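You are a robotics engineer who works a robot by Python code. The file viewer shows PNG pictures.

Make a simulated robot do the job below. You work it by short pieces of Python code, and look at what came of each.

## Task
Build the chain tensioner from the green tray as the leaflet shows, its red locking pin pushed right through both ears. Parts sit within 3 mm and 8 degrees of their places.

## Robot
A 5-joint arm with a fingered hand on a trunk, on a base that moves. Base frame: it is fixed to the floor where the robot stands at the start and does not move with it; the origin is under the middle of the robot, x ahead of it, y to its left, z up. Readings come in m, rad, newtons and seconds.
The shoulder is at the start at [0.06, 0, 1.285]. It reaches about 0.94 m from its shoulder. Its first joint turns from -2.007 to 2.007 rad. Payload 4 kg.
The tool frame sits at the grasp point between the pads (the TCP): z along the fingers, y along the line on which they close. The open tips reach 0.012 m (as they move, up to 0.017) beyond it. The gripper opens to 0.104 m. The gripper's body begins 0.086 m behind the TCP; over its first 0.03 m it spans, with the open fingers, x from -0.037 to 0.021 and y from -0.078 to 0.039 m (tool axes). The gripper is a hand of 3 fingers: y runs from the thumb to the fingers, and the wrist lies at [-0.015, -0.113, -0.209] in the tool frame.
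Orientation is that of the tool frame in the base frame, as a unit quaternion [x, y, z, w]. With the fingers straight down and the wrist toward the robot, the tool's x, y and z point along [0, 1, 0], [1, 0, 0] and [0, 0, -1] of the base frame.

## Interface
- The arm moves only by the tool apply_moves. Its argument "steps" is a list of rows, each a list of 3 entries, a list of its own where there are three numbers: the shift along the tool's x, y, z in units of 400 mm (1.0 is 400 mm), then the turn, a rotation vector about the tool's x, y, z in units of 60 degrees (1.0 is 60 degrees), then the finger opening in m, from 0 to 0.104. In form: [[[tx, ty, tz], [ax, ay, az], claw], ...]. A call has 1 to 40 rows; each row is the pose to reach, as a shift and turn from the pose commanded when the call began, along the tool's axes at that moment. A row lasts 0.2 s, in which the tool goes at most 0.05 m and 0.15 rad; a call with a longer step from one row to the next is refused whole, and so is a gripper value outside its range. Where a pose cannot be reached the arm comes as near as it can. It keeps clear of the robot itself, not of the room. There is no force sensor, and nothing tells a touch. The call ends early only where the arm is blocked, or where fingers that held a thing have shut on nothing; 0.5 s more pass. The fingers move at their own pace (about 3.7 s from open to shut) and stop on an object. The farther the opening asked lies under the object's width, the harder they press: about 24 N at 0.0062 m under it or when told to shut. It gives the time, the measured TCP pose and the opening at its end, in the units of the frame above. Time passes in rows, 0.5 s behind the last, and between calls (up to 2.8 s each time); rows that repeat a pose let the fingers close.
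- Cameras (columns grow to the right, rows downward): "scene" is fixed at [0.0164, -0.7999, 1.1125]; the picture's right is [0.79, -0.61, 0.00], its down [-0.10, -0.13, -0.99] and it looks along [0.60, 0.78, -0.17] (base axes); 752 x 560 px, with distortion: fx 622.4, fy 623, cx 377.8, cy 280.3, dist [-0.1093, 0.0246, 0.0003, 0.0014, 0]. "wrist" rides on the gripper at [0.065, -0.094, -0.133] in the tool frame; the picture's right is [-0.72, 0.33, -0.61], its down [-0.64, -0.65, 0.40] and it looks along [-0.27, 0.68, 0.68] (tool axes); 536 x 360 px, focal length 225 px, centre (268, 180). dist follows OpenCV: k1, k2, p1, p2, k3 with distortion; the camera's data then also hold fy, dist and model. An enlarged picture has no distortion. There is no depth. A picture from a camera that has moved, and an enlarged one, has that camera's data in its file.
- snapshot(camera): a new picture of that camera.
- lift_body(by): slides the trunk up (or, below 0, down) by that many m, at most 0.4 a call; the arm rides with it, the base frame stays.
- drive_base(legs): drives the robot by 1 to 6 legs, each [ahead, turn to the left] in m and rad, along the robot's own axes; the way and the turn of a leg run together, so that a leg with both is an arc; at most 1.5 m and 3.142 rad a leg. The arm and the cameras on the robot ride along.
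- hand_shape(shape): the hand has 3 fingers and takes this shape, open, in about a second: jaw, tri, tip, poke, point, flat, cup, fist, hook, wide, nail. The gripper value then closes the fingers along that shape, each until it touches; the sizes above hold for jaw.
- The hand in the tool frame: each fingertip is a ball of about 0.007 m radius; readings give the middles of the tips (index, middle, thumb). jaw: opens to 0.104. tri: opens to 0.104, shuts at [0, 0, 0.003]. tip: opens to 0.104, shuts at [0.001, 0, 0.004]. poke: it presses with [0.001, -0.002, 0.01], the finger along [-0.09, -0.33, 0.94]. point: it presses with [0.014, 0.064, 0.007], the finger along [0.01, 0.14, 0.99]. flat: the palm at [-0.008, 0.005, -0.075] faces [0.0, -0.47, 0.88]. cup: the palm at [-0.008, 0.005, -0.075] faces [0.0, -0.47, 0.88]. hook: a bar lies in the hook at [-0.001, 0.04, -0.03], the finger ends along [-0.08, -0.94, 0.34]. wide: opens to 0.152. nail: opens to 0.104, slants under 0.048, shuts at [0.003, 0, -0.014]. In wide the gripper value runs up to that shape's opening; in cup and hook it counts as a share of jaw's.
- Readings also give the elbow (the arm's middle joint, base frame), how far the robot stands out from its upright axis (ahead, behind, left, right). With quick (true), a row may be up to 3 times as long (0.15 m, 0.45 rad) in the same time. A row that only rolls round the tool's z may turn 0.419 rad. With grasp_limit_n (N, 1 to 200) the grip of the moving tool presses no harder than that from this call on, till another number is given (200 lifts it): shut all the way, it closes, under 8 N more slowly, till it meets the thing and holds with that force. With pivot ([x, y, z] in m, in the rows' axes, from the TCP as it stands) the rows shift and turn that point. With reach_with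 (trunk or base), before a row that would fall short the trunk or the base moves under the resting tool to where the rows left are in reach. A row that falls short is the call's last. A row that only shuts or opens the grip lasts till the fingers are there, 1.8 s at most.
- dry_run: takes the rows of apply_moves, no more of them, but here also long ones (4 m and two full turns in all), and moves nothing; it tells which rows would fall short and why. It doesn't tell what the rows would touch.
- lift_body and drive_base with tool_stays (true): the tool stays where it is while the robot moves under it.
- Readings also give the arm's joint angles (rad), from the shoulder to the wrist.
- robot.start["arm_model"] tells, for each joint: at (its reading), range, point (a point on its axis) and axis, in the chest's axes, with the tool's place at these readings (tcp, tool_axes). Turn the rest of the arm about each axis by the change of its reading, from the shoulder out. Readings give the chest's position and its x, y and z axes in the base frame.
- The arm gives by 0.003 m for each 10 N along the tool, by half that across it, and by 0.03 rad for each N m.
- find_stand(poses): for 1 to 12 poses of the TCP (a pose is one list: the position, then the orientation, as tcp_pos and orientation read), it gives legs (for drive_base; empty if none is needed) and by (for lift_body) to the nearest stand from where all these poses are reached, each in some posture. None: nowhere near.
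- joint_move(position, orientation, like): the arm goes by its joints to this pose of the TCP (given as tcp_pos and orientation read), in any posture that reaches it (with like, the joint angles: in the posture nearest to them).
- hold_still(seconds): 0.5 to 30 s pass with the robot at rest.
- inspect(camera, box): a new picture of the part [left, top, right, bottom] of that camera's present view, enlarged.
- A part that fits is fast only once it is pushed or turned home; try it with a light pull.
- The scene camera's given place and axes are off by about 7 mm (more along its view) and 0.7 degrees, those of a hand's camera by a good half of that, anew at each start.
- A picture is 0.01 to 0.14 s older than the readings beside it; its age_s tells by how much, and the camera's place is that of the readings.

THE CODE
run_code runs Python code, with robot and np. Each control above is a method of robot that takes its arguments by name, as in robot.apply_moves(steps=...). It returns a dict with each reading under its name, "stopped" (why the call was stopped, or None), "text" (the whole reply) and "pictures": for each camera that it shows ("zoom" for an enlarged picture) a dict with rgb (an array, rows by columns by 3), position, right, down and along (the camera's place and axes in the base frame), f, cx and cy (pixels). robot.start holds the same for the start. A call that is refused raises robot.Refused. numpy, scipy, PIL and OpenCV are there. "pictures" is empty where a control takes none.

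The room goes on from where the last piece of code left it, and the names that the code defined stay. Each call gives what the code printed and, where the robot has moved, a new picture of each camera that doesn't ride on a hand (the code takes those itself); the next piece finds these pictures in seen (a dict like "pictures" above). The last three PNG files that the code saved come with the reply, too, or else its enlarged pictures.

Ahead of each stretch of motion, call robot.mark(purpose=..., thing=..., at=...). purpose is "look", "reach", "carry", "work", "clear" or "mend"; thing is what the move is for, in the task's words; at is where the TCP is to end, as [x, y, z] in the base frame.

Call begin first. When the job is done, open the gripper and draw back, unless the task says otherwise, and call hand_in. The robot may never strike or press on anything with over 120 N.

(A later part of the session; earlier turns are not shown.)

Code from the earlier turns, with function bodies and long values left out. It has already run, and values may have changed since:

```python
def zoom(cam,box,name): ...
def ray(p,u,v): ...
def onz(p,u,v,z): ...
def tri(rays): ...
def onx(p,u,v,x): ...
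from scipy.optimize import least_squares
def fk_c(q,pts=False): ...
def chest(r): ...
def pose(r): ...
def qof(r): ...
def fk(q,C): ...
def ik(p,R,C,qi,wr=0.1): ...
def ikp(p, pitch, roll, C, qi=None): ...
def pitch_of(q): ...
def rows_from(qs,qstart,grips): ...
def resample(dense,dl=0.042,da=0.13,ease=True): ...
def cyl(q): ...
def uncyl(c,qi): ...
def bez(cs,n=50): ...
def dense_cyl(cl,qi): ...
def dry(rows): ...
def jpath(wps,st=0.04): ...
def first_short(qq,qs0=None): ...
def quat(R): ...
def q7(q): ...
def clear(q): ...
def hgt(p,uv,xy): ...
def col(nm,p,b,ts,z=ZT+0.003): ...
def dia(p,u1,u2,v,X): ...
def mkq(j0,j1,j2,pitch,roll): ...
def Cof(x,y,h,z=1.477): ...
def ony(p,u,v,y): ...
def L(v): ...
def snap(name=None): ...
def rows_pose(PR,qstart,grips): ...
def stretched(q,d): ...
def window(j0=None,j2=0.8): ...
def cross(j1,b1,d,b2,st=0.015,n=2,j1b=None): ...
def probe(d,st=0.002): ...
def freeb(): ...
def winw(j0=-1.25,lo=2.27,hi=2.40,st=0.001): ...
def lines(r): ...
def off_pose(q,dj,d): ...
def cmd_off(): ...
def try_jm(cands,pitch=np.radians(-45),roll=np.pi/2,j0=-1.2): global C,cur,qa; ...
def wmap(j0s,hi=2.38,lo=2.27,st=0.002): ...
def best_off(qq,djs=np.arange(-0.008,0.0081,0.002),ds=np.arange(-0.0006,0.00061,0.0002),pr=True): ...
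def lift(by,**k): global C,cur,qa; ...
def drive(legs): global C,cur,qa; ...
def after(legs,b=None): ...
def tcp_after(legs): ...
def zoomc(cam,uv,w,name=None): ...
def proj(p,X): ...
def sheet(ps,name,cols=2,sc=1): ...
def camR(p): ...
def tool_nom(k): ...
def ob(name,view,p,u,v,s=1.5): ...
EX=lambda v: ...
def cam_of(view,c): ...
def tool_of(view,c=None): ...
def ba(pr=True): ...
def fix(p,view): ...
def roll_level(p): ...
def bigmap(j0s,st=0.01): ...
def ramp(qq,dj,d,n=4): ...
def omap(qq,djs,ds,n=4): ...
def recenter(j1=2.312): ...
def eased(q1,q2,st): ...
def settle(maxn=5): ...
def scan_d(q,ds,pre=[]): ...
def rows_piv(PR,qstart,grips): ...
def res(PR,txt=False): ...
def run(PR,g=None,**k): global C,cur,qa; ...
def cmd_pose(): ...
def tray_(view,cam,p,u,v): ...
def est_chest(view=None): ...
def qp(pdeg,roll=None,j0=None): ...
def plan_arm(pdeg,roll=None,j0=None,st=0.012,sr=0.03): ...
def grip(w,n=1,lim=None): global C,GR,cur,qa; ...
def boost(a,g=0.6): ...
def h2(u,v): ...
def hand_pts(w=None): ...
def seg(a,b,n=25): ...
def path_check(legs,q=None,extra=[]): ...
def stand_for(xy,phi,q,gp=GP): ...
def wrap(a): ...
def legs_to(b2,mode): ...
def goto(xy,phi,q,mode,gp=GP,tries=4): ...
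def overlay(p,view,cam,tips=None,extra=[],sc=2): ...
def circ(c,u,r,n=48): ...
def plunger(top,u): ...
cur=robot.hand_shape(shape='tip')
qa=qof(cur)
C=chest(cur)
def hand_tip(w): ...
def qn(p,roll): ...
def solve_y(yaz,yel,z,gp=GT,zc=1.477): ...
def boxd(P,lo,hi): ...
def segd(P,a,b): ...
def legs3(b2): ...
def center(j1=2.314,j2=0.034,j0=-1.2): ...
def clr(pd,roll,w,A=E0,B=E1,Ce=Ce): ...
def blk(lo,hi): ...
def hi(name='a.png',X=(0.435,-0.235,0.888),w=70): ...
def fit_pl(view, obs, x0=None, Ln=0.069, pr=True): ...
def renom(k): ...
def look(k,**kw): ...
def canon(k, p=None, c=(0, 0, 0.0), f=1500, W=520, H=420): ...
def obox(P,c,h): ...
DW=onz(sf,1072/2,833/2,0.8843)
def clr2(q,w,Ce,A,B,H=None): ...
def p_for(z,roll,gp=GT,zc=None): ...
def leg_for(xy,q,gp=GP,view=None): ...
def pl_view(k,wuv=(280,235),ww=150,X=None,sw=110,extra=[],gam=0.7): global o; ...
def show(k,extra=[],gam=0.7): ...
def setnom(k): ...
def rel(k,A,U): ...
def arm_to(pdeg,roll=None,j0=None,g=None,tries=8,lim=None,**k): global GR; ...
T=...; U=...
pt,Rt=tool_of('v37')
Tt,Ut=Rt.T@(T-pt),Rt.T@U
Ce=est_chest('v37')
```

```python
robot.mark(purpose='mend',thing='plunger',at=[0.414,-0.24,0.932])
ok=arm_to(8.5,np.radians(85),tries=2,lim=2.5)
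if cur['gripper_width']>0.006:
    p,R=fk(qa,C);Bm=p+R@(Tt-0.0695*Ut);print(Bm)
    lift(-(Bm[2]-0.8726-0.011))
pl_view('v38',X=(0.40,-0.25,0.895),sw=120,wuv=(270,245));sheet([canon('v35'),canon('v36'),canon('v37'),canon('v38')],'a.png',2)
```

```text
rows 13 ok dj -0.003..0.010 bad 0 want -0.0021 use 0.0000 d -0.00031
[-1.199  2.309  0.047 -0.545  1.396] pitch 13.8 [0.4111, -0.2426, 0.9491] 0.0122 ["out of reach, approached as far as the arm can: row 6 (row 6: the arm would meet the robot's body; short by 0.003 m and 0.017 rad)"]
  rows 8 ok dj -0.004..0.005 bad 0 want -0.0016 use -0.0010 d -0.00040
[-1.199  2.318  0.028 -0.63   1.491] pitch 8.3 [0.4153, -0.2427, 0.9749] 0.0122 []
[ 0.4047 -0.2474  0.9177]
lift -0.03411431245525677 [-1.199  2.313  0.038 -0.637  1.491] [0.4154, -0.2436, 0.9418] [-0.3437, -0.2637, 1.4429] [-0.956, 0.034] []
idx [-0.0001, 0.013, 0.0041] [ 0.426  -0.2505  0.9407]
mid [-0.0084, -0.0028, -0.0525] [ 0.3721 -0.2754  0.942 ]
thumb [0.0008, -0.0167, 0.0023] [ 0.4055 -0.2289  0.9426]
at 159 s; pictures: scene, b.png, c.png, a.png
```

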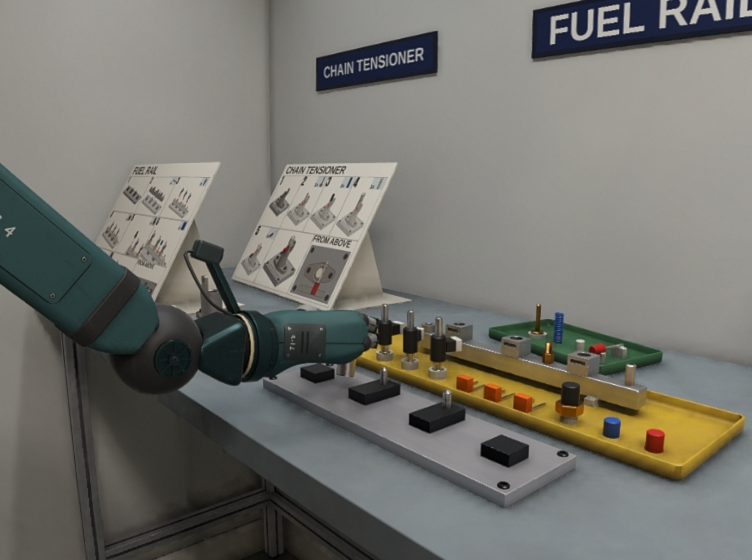

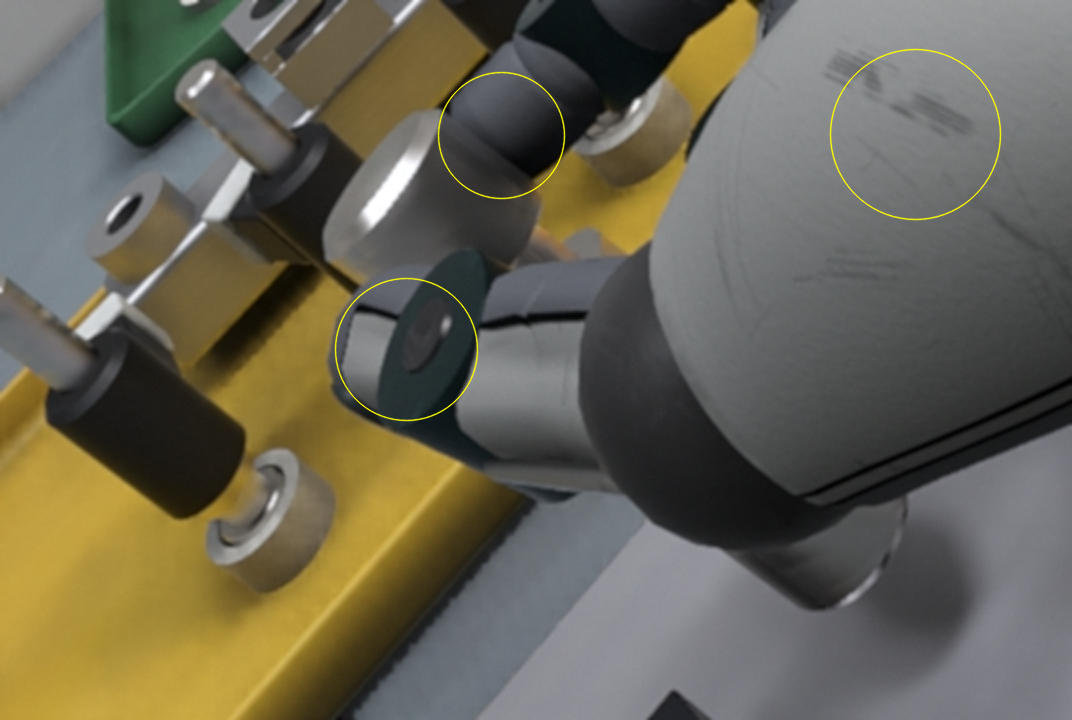

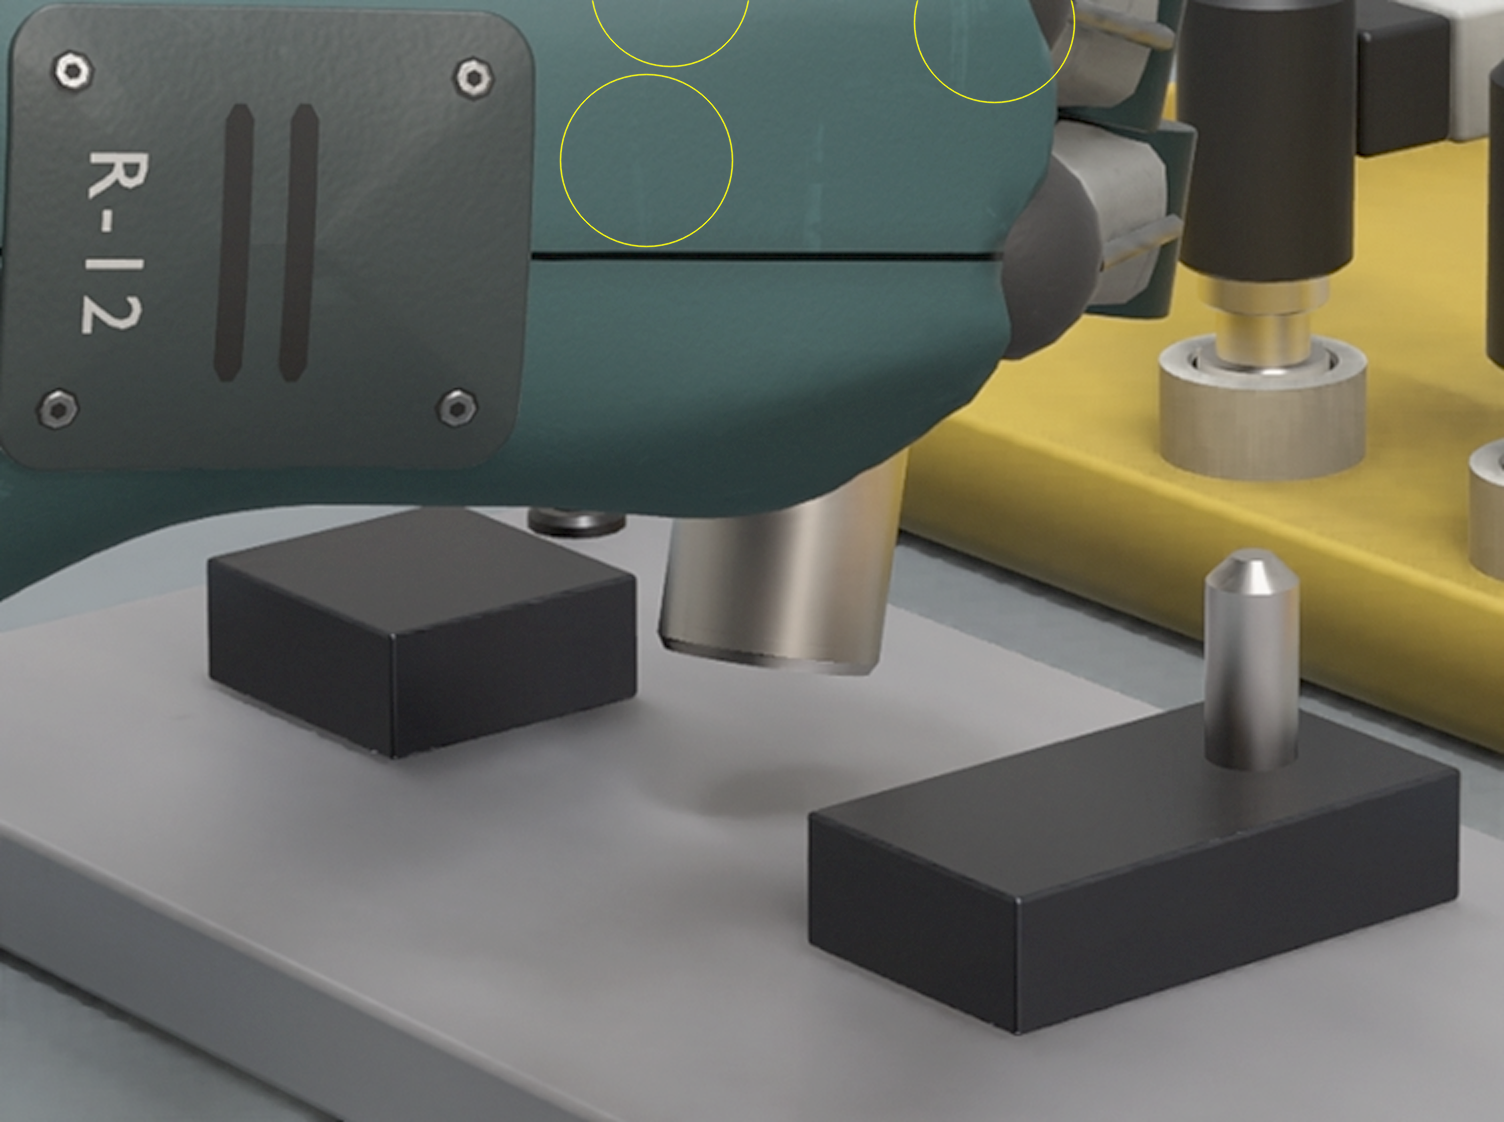

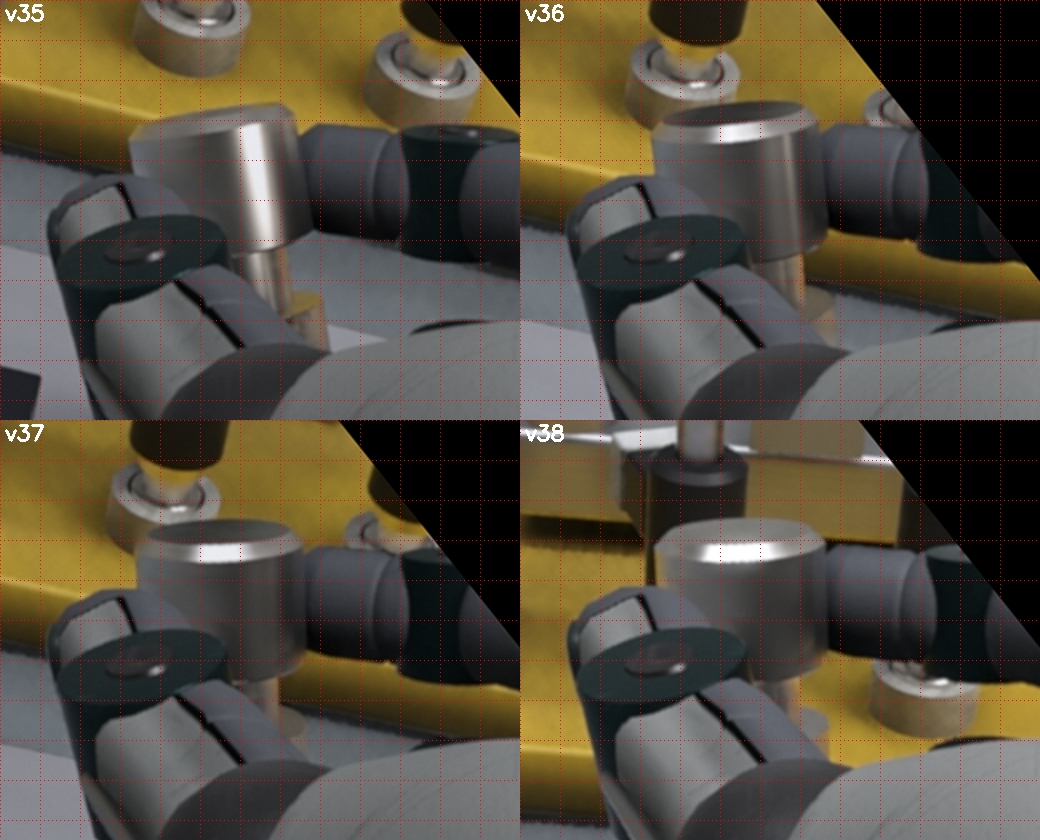

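```python
ok=arm_to(-2.5,np.radians(92.3),tries=3)
if cur['gripper_width']>0.006:
    p,R=fk(qa,C);Bm=p+R@(Tt-0.0695*Ut);print(Bm)
    lift(-(Bm[2]-0.8726-0.004))
pl_view('v39',X=(0.40,-0.25,0.895),sw=120,wuv=(270,245));sheet([canon('v38'),canon('v39')],'a.png',2)
pt,Rt=tool_of('v39');T,U=pt+Rt@Tt,Rt@Ut;print(T-0.0695*U,U);show('v39',plunger(T,U))
```

```text
rows 16 ok dj -0.002..0.006 bad 0 want -0.0010 use 0.0010 d -0.00012
[-1.199  2.311  0.04  -0.637  1.491] pitch 8.2 [0.4154, -0.2436, 0.9416] 0.0122 ["out of reach, approached as far as the arm can: row 2 (row 2: the arm would meet the robot's body; short by 0.004 m and 0.017 rad)"]
  rows 16 ok dj -0.002..0.006 bad 0 want -0.0001 use 0.0010 d -0.00019
[-1.199  2.316  0.033 -0.831  1.607] pitch -3.0 [0.4141, -0.2445, 0.991] 0.0122 []
  rows 2 ok dj -0.008..0.012 bad 0 want -0.0015 use -0.0015 d 0.00003
[-1.199  2.313  0.04  -0.827  1.613] pitch -2.6 [0.4152, -0.2447, 0.9898] 0.0122 []
[ 0.4152 -0.2409  0.9313]
lift -0.05473173385861885 [-1.199  2.311  0.044 -0.827  1.613] [0.4143, -0.2456, 0.9873] [-0.3456, -0.2647, 1.4422] [-0.955, 0.035] ["stopped: the arm was blocked (arm near the robot's body); the commanded pose is now the measured one"]
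idx [0.0013, 0.0135, 0.004] [ 0.425  -0.2534  0.9897]
mid [-0.0084, -0.0028, -0.0525] [ 0.3717 -0.2768  0.9767]
thumb [0.0008, -0.0167, 0.0023] [ 0.4042 -0.2314  0.9894]
[ 0.4133 -0.2414  0.9298] [0.0775 0.0032 0.997 ]
at 165 s; pictures: scene, a.png, b.png, c.png
```

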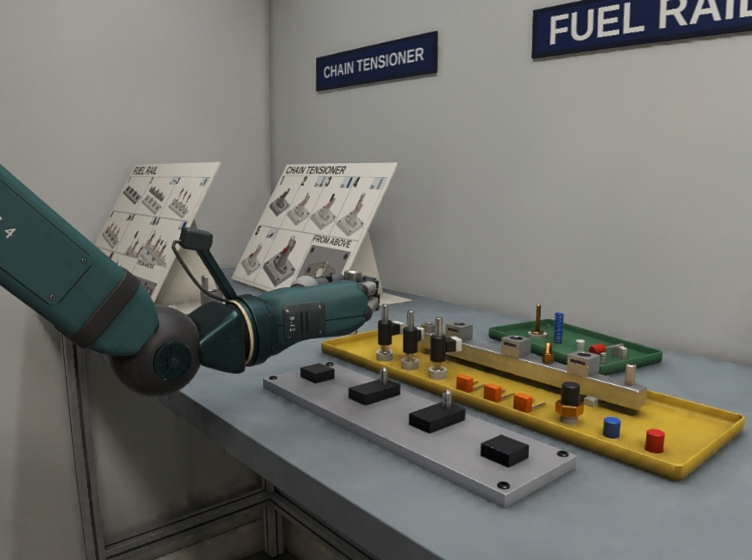

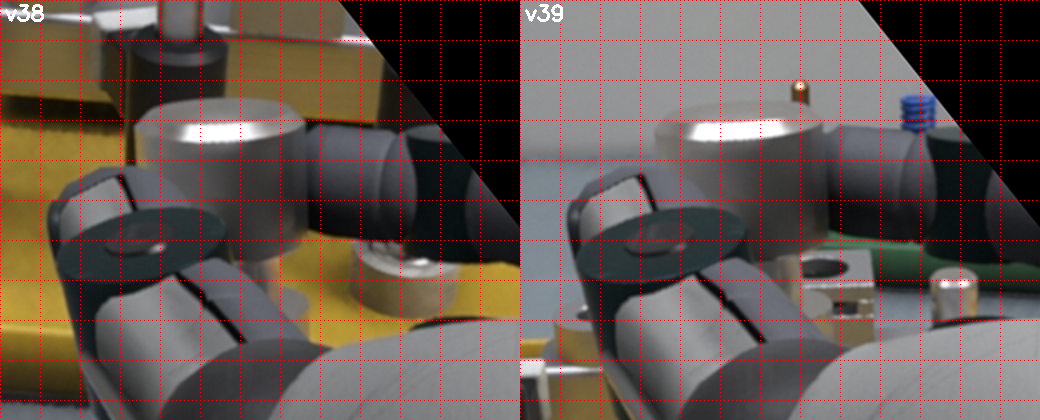

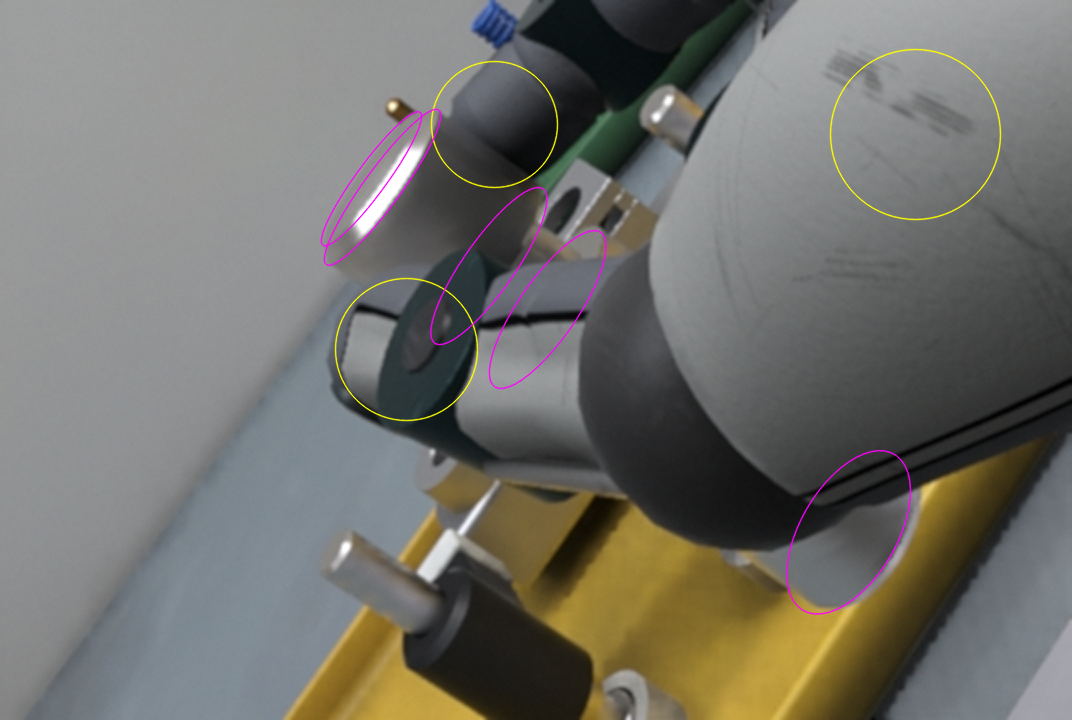

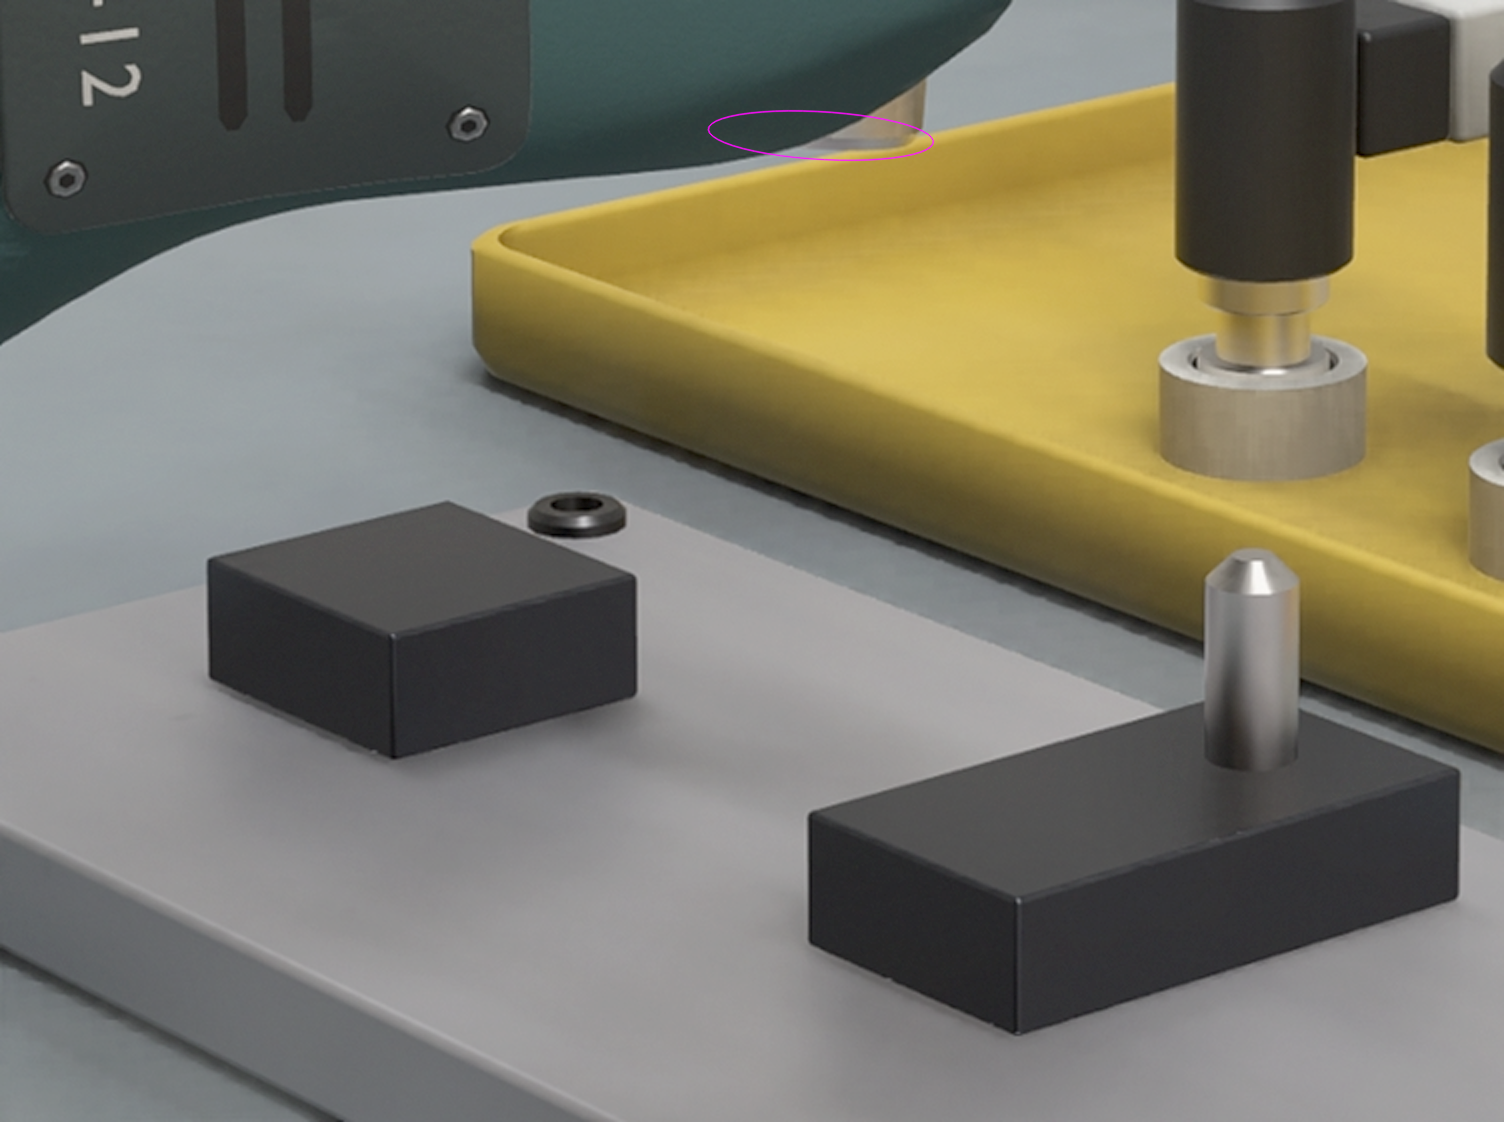

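```python
center()
p,R=fk(qa,C);Bm=p+R@(Tt-0.0695*Ut);print(Bm)
lift(-(Bm[2]-0.8726-0.004))
pl_view('v40',X=(0.40,-0.25,0.895),sw=120,wuv=(270,245));sheet([canon('v39'),canon('v40')],'a.png',2)
pt,Rt=tool_of('v40');T,U=pt+Rt@Tt,Rt@Ut;print(T-0.0695*U,U);show('v40',plunger(T,U))
```

```text
[-1.201  2.316  0.028 -0.817  1.613] pitch -2.5 [0.4168, -0.2439, 0.9896] 0.0122 []
[ 0.4148 -0.2404  0.9317]
lift -0.05514747985278379 [-1.201  2.306  0.051 -0.829  1.613] [0.4158, -0.2447, 0.9864] [-0.344, -0.2633, 1.44] [-0.953, 0.037] ["stopped: the arm was blocked (arm near the robot's body); the commanded pose is now the measured one"]
idx [0.0013, 0.0135, 0.004] [ 0.4266 -0.2522  0.9884]
mid [-0.0084, -0.0028, -0.0525] [ 0.3734 -0.2756  0.9754]
thumb [0.0008, -0.0167, 0.0023] [ 0.4058 -0.2302  0.988 ]
[ 0.4149 -0.2402  0.9285] [0.0777 0.0033 0.997 ]
at 166 s; pictures: scene, a.png, b.png, c.png
```

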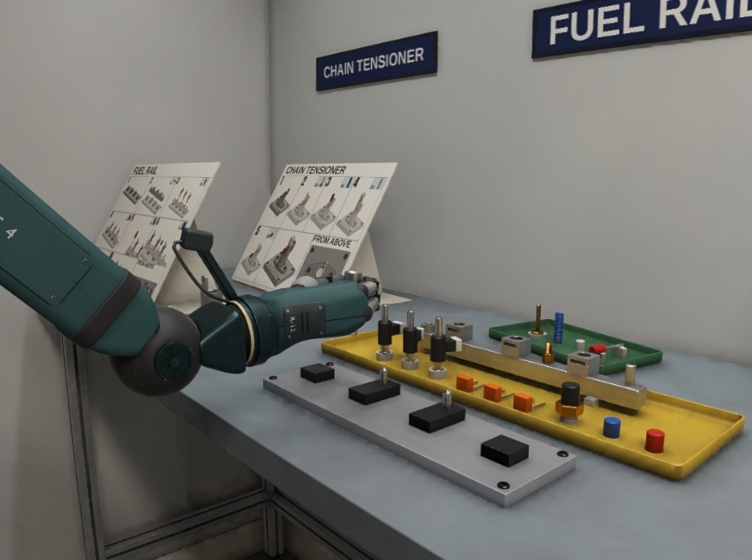

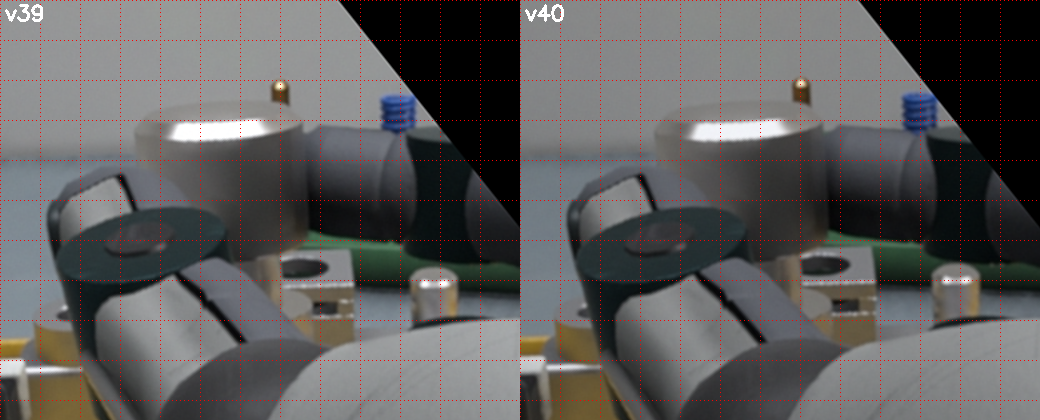

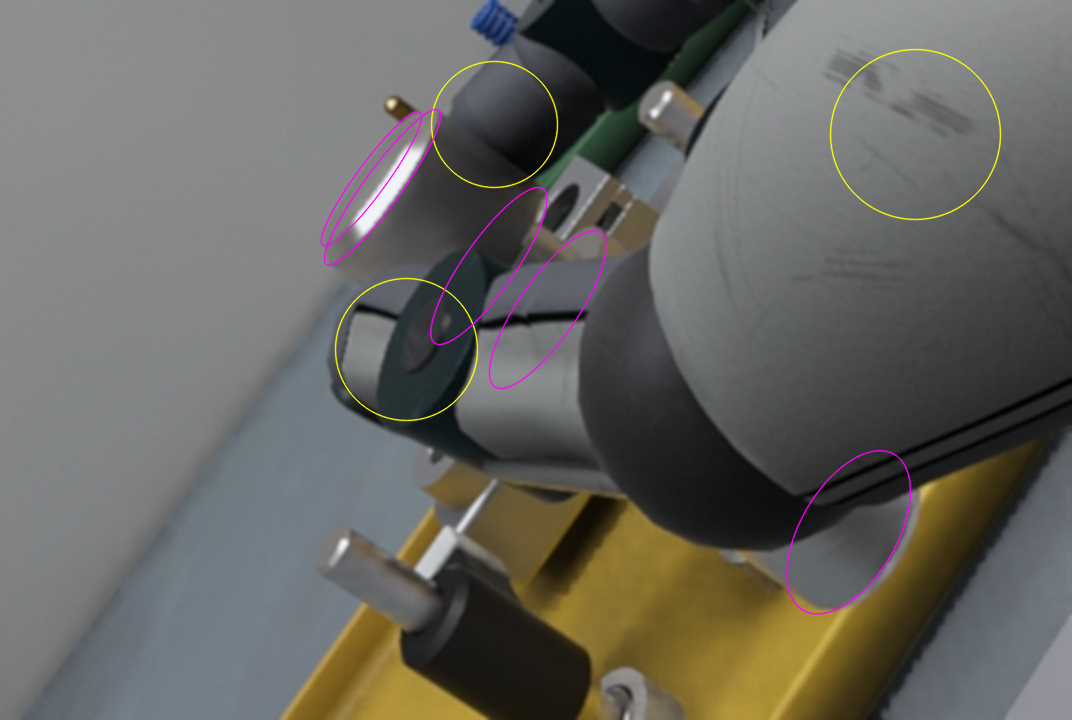

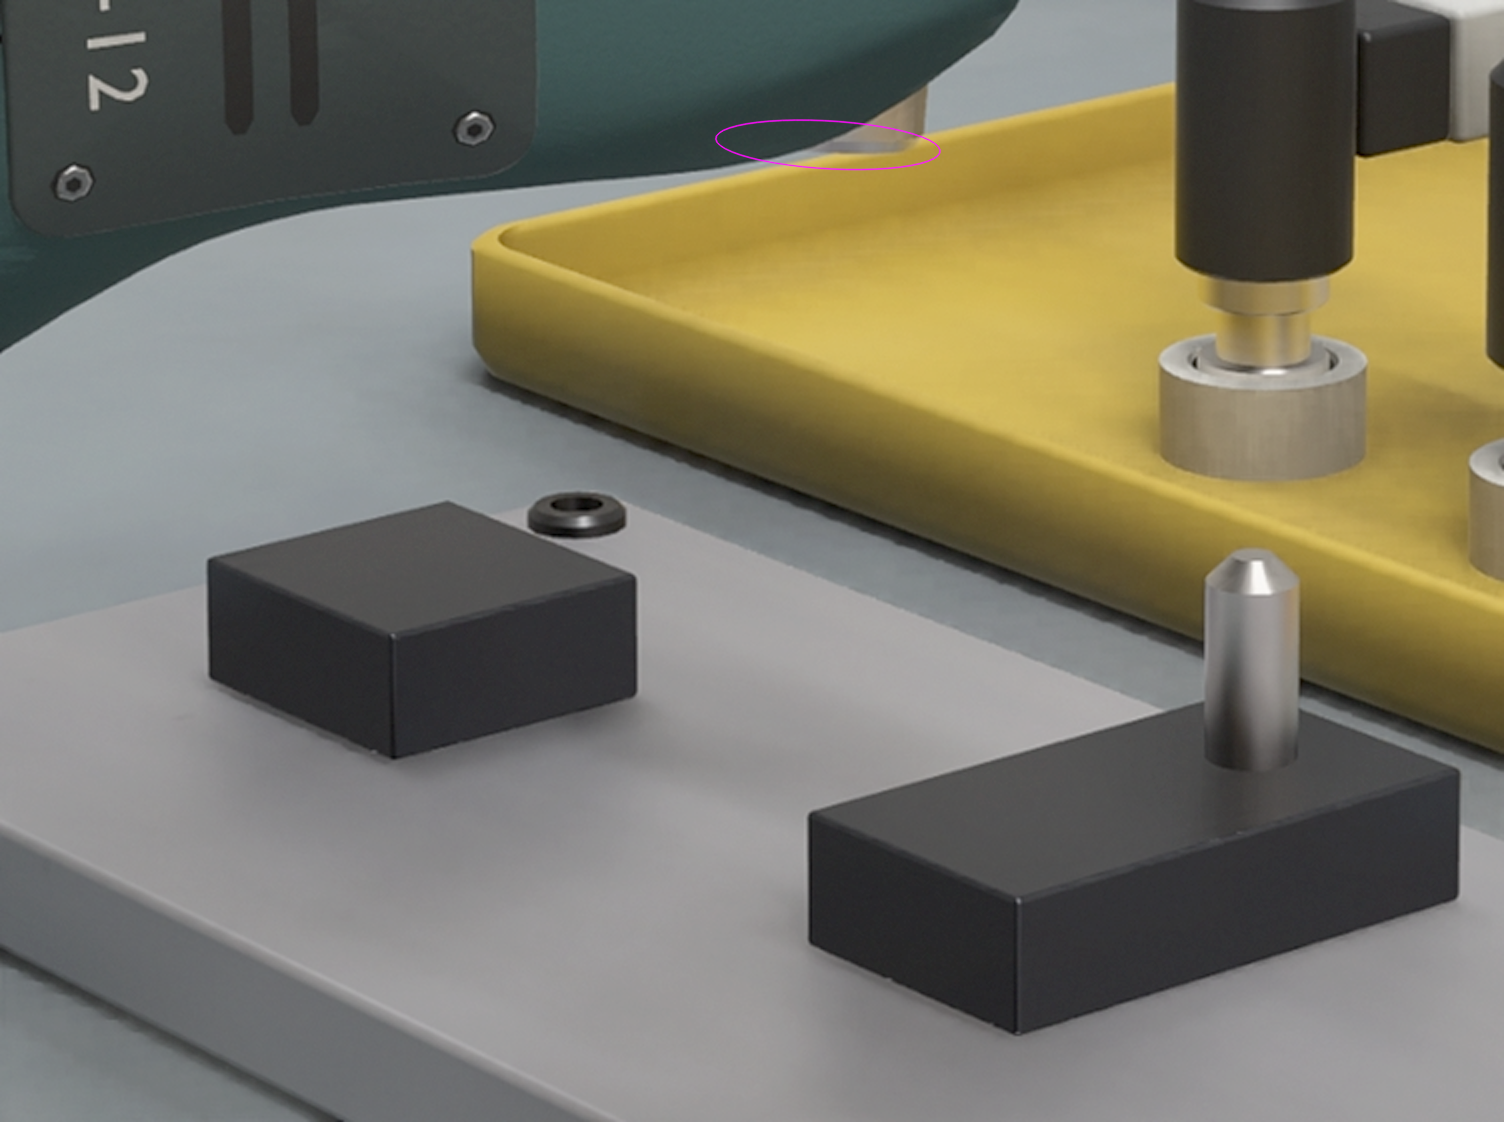

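```python
def sink(by,step=0.019,tries=2):
    zt=C[0][2]+by;bad=0
    while abs(zt-C[0][2])>0.0007:
        if qa[1]<2.309 or qa[1]+0.511*qa[2]<2.3305:center(2.316,0.034,qa[0])
        d=zt-C[0][2];n=np.ceil(abs(d)/step);lift(d/n)
        if cur['stopped']:
            bad+=1
            if bad>=tries:return False
        elif n==1:break
    return True
center(2.316,0.034,-1.2)
p,R=fk(qa,C);Bm=p+R@(Tt-0.0695*Ut);print(Bm)
sink(-(Bm[2]-0.8726-0.003))
pl_view('v41',X=(0.40,-0.25,0.895),sw=120,wuv=(270,245));sheet([canon('v40'),canon('v41')],'a.png',2)
pt,Rt=tool_of('v41');T,U=pt+Rt@Tt,Rt@Ut;print(T-0.0695*U,U);show('v41',plunger(T,U))
```

```text
[-1.199  2.313  0.035 -0.822  1.613] pitch -2.6 [0.4156, -0.2445, 0.9876] 0.0122 []
[-1.199  2.306  0.052 -0.833  1.613] pitch -2.6 [0.4144, -0.243, 0.9865] 0.0122 []
[-1.201  2.325  0.021 -0.819  1.613] pitch -2.5 [0.4124, -0.2445, 0.9866] 0.0122 []
[ 0.414  -0.2396  0.9276]
lift -0.017347559869537548 [-1.201  2.316  0.038 -0.827  1.613] [0.4127, -0.2435, 0.9692] [-0.3443, -0.2643, 1.4231] [-0.936, 0.054] []
lift -0.017371339804306385 [-1.201  2.314  0.04  -0.829  1.613] [0.414, -0.2442, 0.9517] [-0.3441, -0.264, 1.4059] [-0.918, 0.072] []
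lift -0.017542679608612666 [-1.201  2.314  0.038 -0.829  1.613] [0.4129, -0.2442, 0.9339] [-0.3445, -0.263, 1.3872] [-0.901, 0.089] []
idx [0.0013, 0.0135, 0.004] [ 0.4244 -0.2512  0.9357]
mid [-0.0084, -0.0028, -0.0525] [ 0.3713 -0.2747  0.9225]
thumb [0.0008, -0.0167, 0.0023] [ 0.4036 -0.2292  0.9353]
[ 0.4129 -0.2392  0.8757] [0.0735 0.0033 0.9973]
at 172 s; pictures: scene, a.png, b.png, c.png
```

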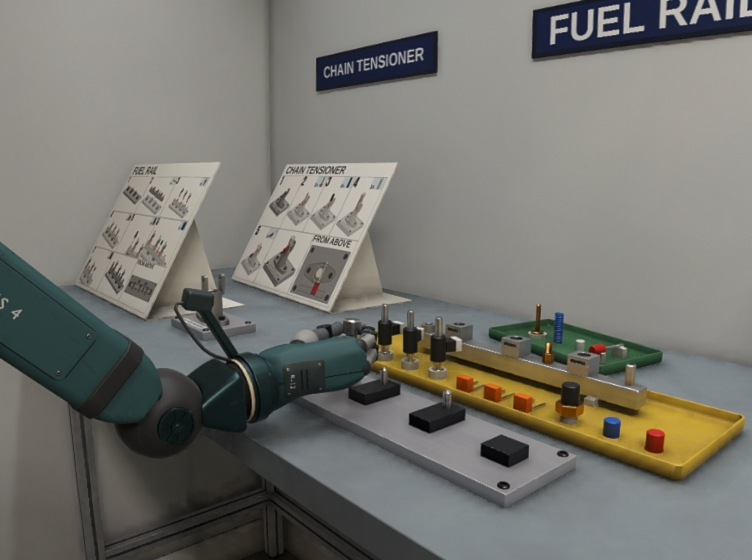

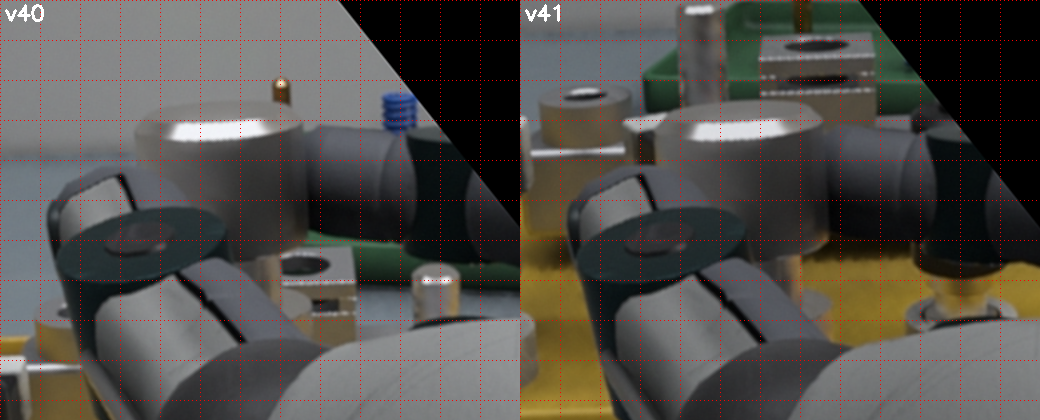

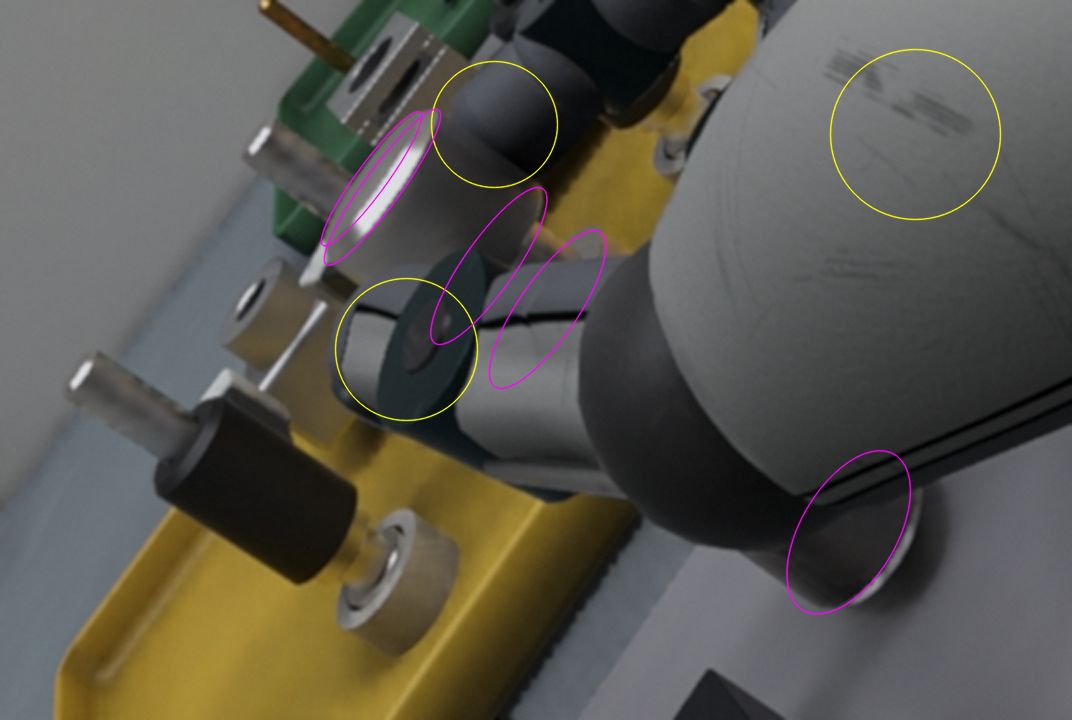

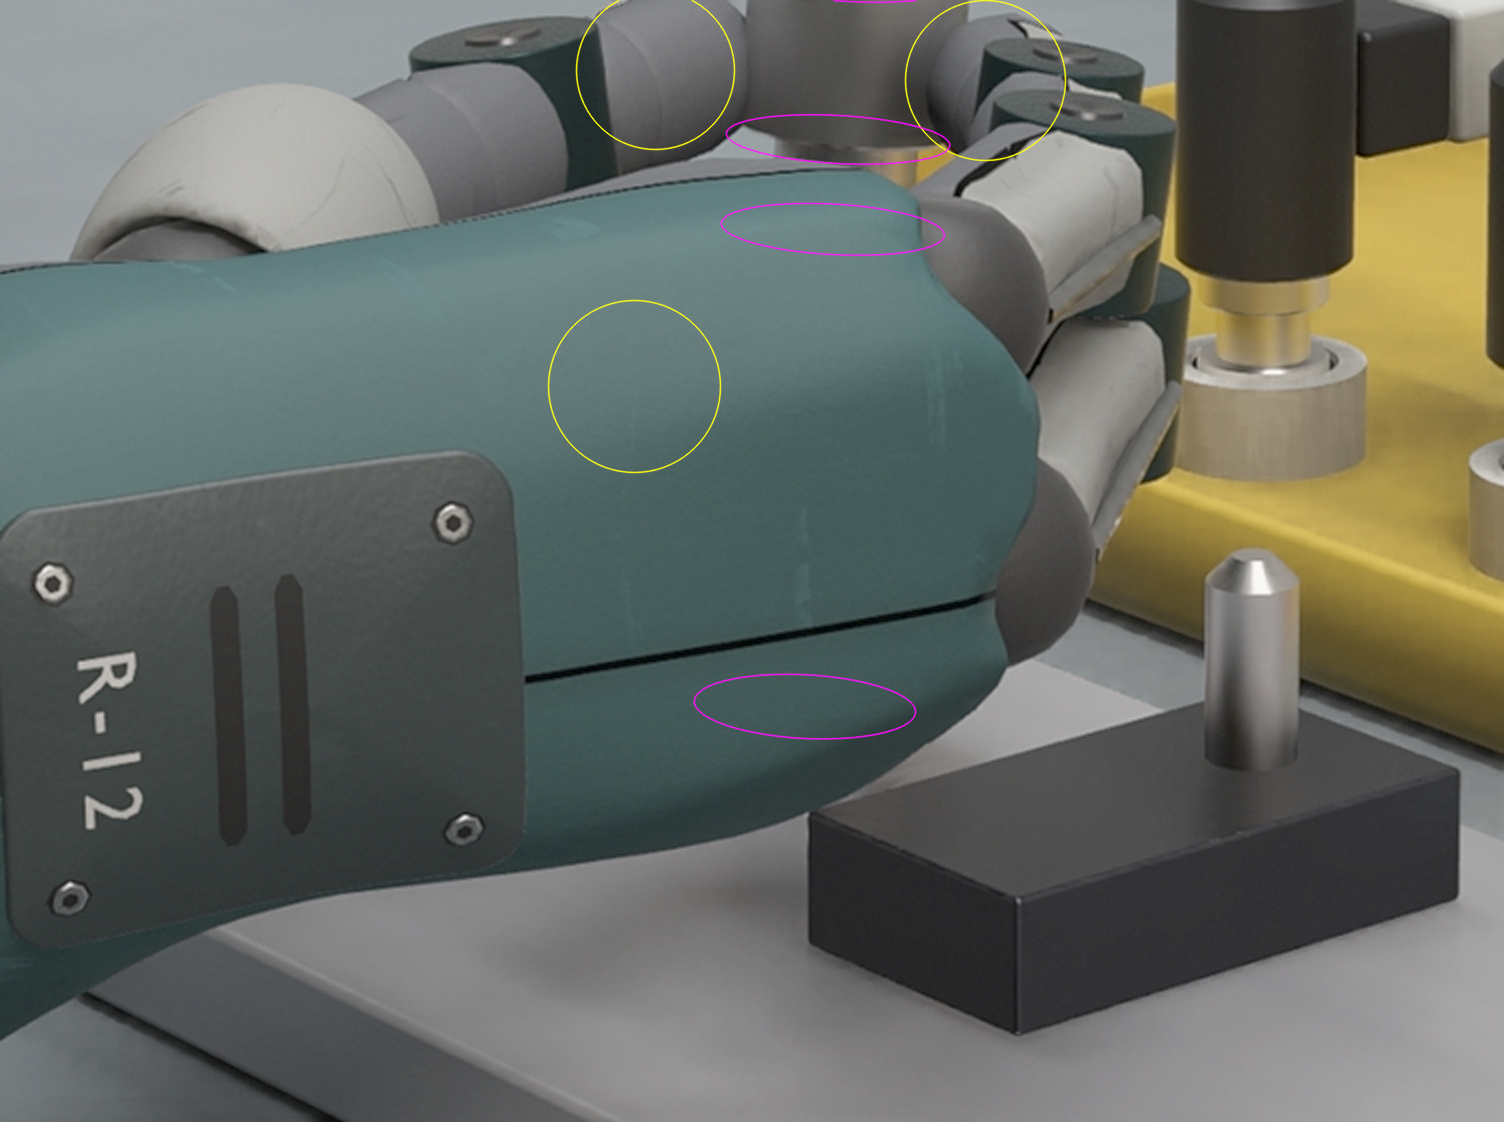

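```python
lift(-0.004)
pl_view('v42',X=(0.405,-0.245,0.915),sw=120,wuv=(270,245));sheet([canon('v41'),canon('v42')],'a.png',2)
pt,Rt=tool_of('v42');T,U=pt+Rt@Tt,Rt@Ut;print(T-0.0695*U,U);show('v42',plunger(T,U))
```

```text
lift -0.004 [-1.201  2.314  0.038 -0.827  1.613] [0.4155, -0.243, 0.9296] [-0.345, -0.2648, 1.3826] [-0.897, 0.093] []
idx [0.0013, 0.0135, 0.004] [ 0.4252 -0.2513  0.9313]
mid [-0.0084, -0.0028, -0.0525] [ 0.372  -0.2748  0.9182]
thumb [0.0008, -0.0167, 0.0023] [ 0.4044 -0.2293  0.9309]
[ 0.4136 -0.2393  0.8714] [0.0752 0.0032 0.9972]
at 173 s; pictures: scene, a.png, b.png, c.png
```

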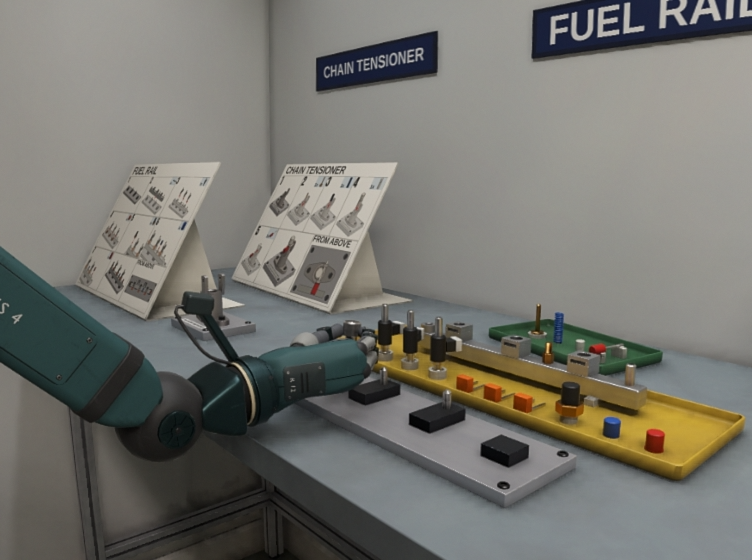

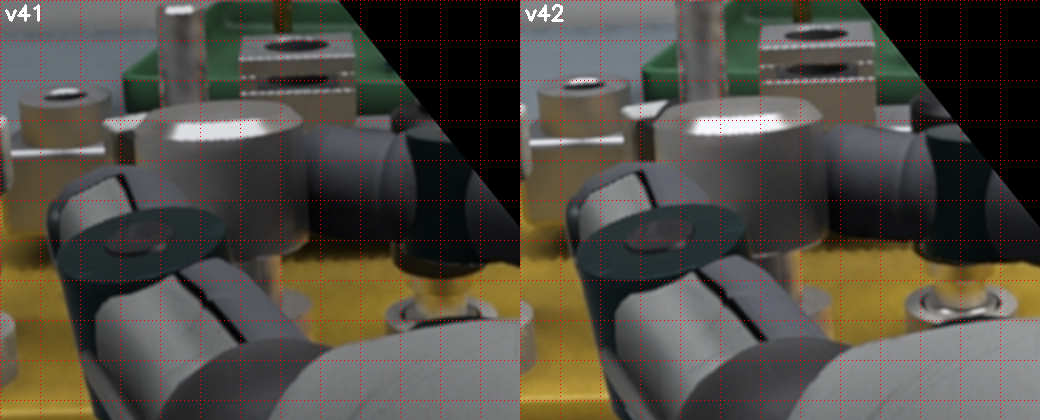

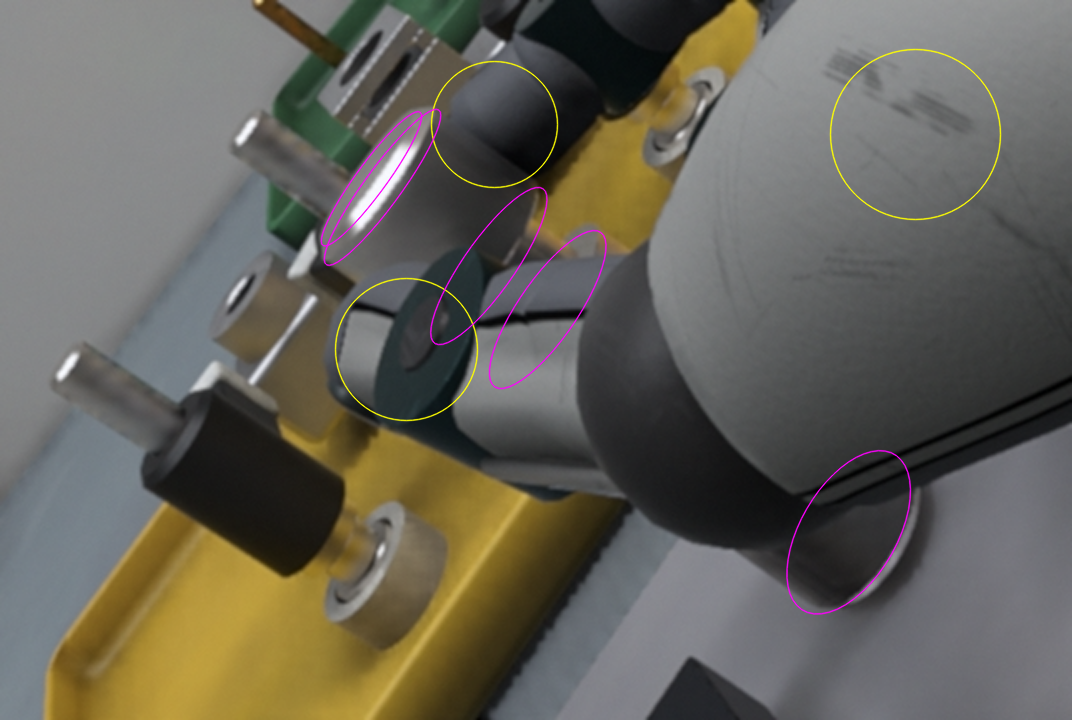

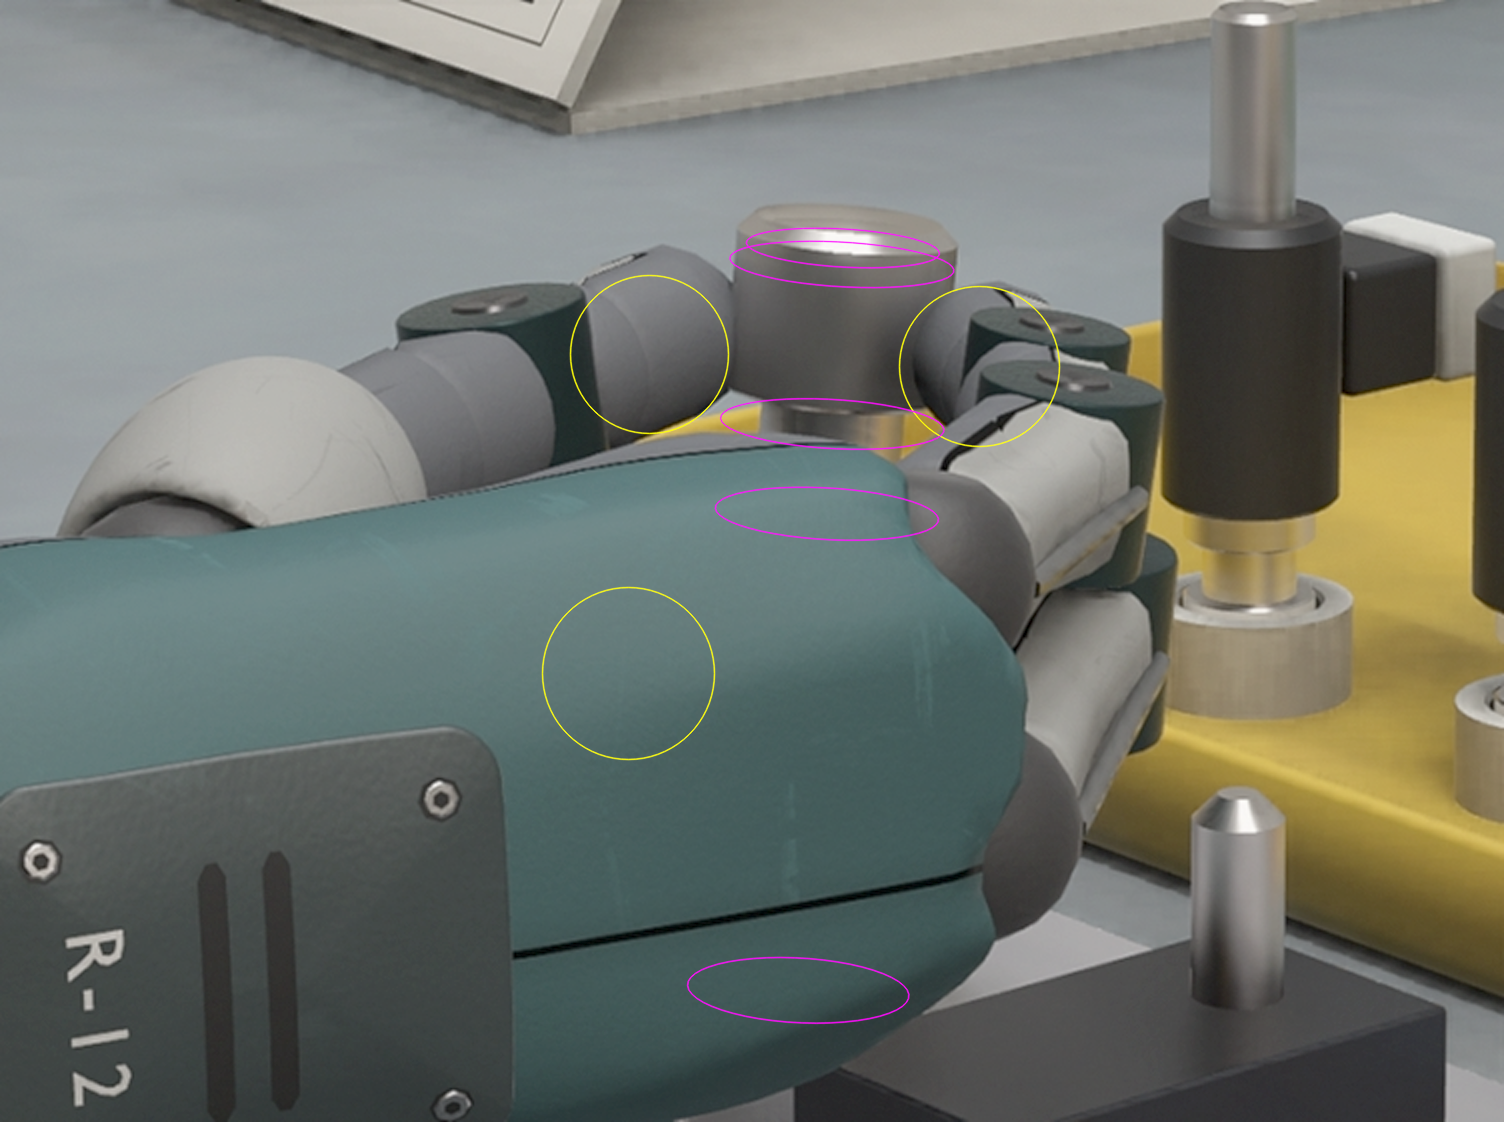

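```python
robot.mark(purpose='clear',thing='plunger',at=L(cur['tcp_pos']))
grip(0.03,4)
pl_view('v43',X=(0.405,-0.245,0.915),sw=120,wuv=(270,245));sheet([canon('v42'),canon('v43')],'a.png',2)
```

```text
grip 0.0266 [[-0.0003, 0.0222, 0.0032], [-0.0091, -0.0045, -0.0468], [0.0005, -0.0234, 0.0044]] [-1.201  2.314  0.04  -0.827  1.613] [0.415, -0.2435, 0.9304] [] 174.6
idx [-0.0003, 0.0222, 0.0032] [ 0.4299 -0.2585  0.929 ]
mid [-0.0091, -0.0045, -0.0468] [ 0.3749 -0.2699  0.9174]
thumb [0.0005, -0.0234, 0.0044] [ 0.4013 -0.223   0.9302]
at 175 s; pictures: scene, b.png, c.png, a.png
```

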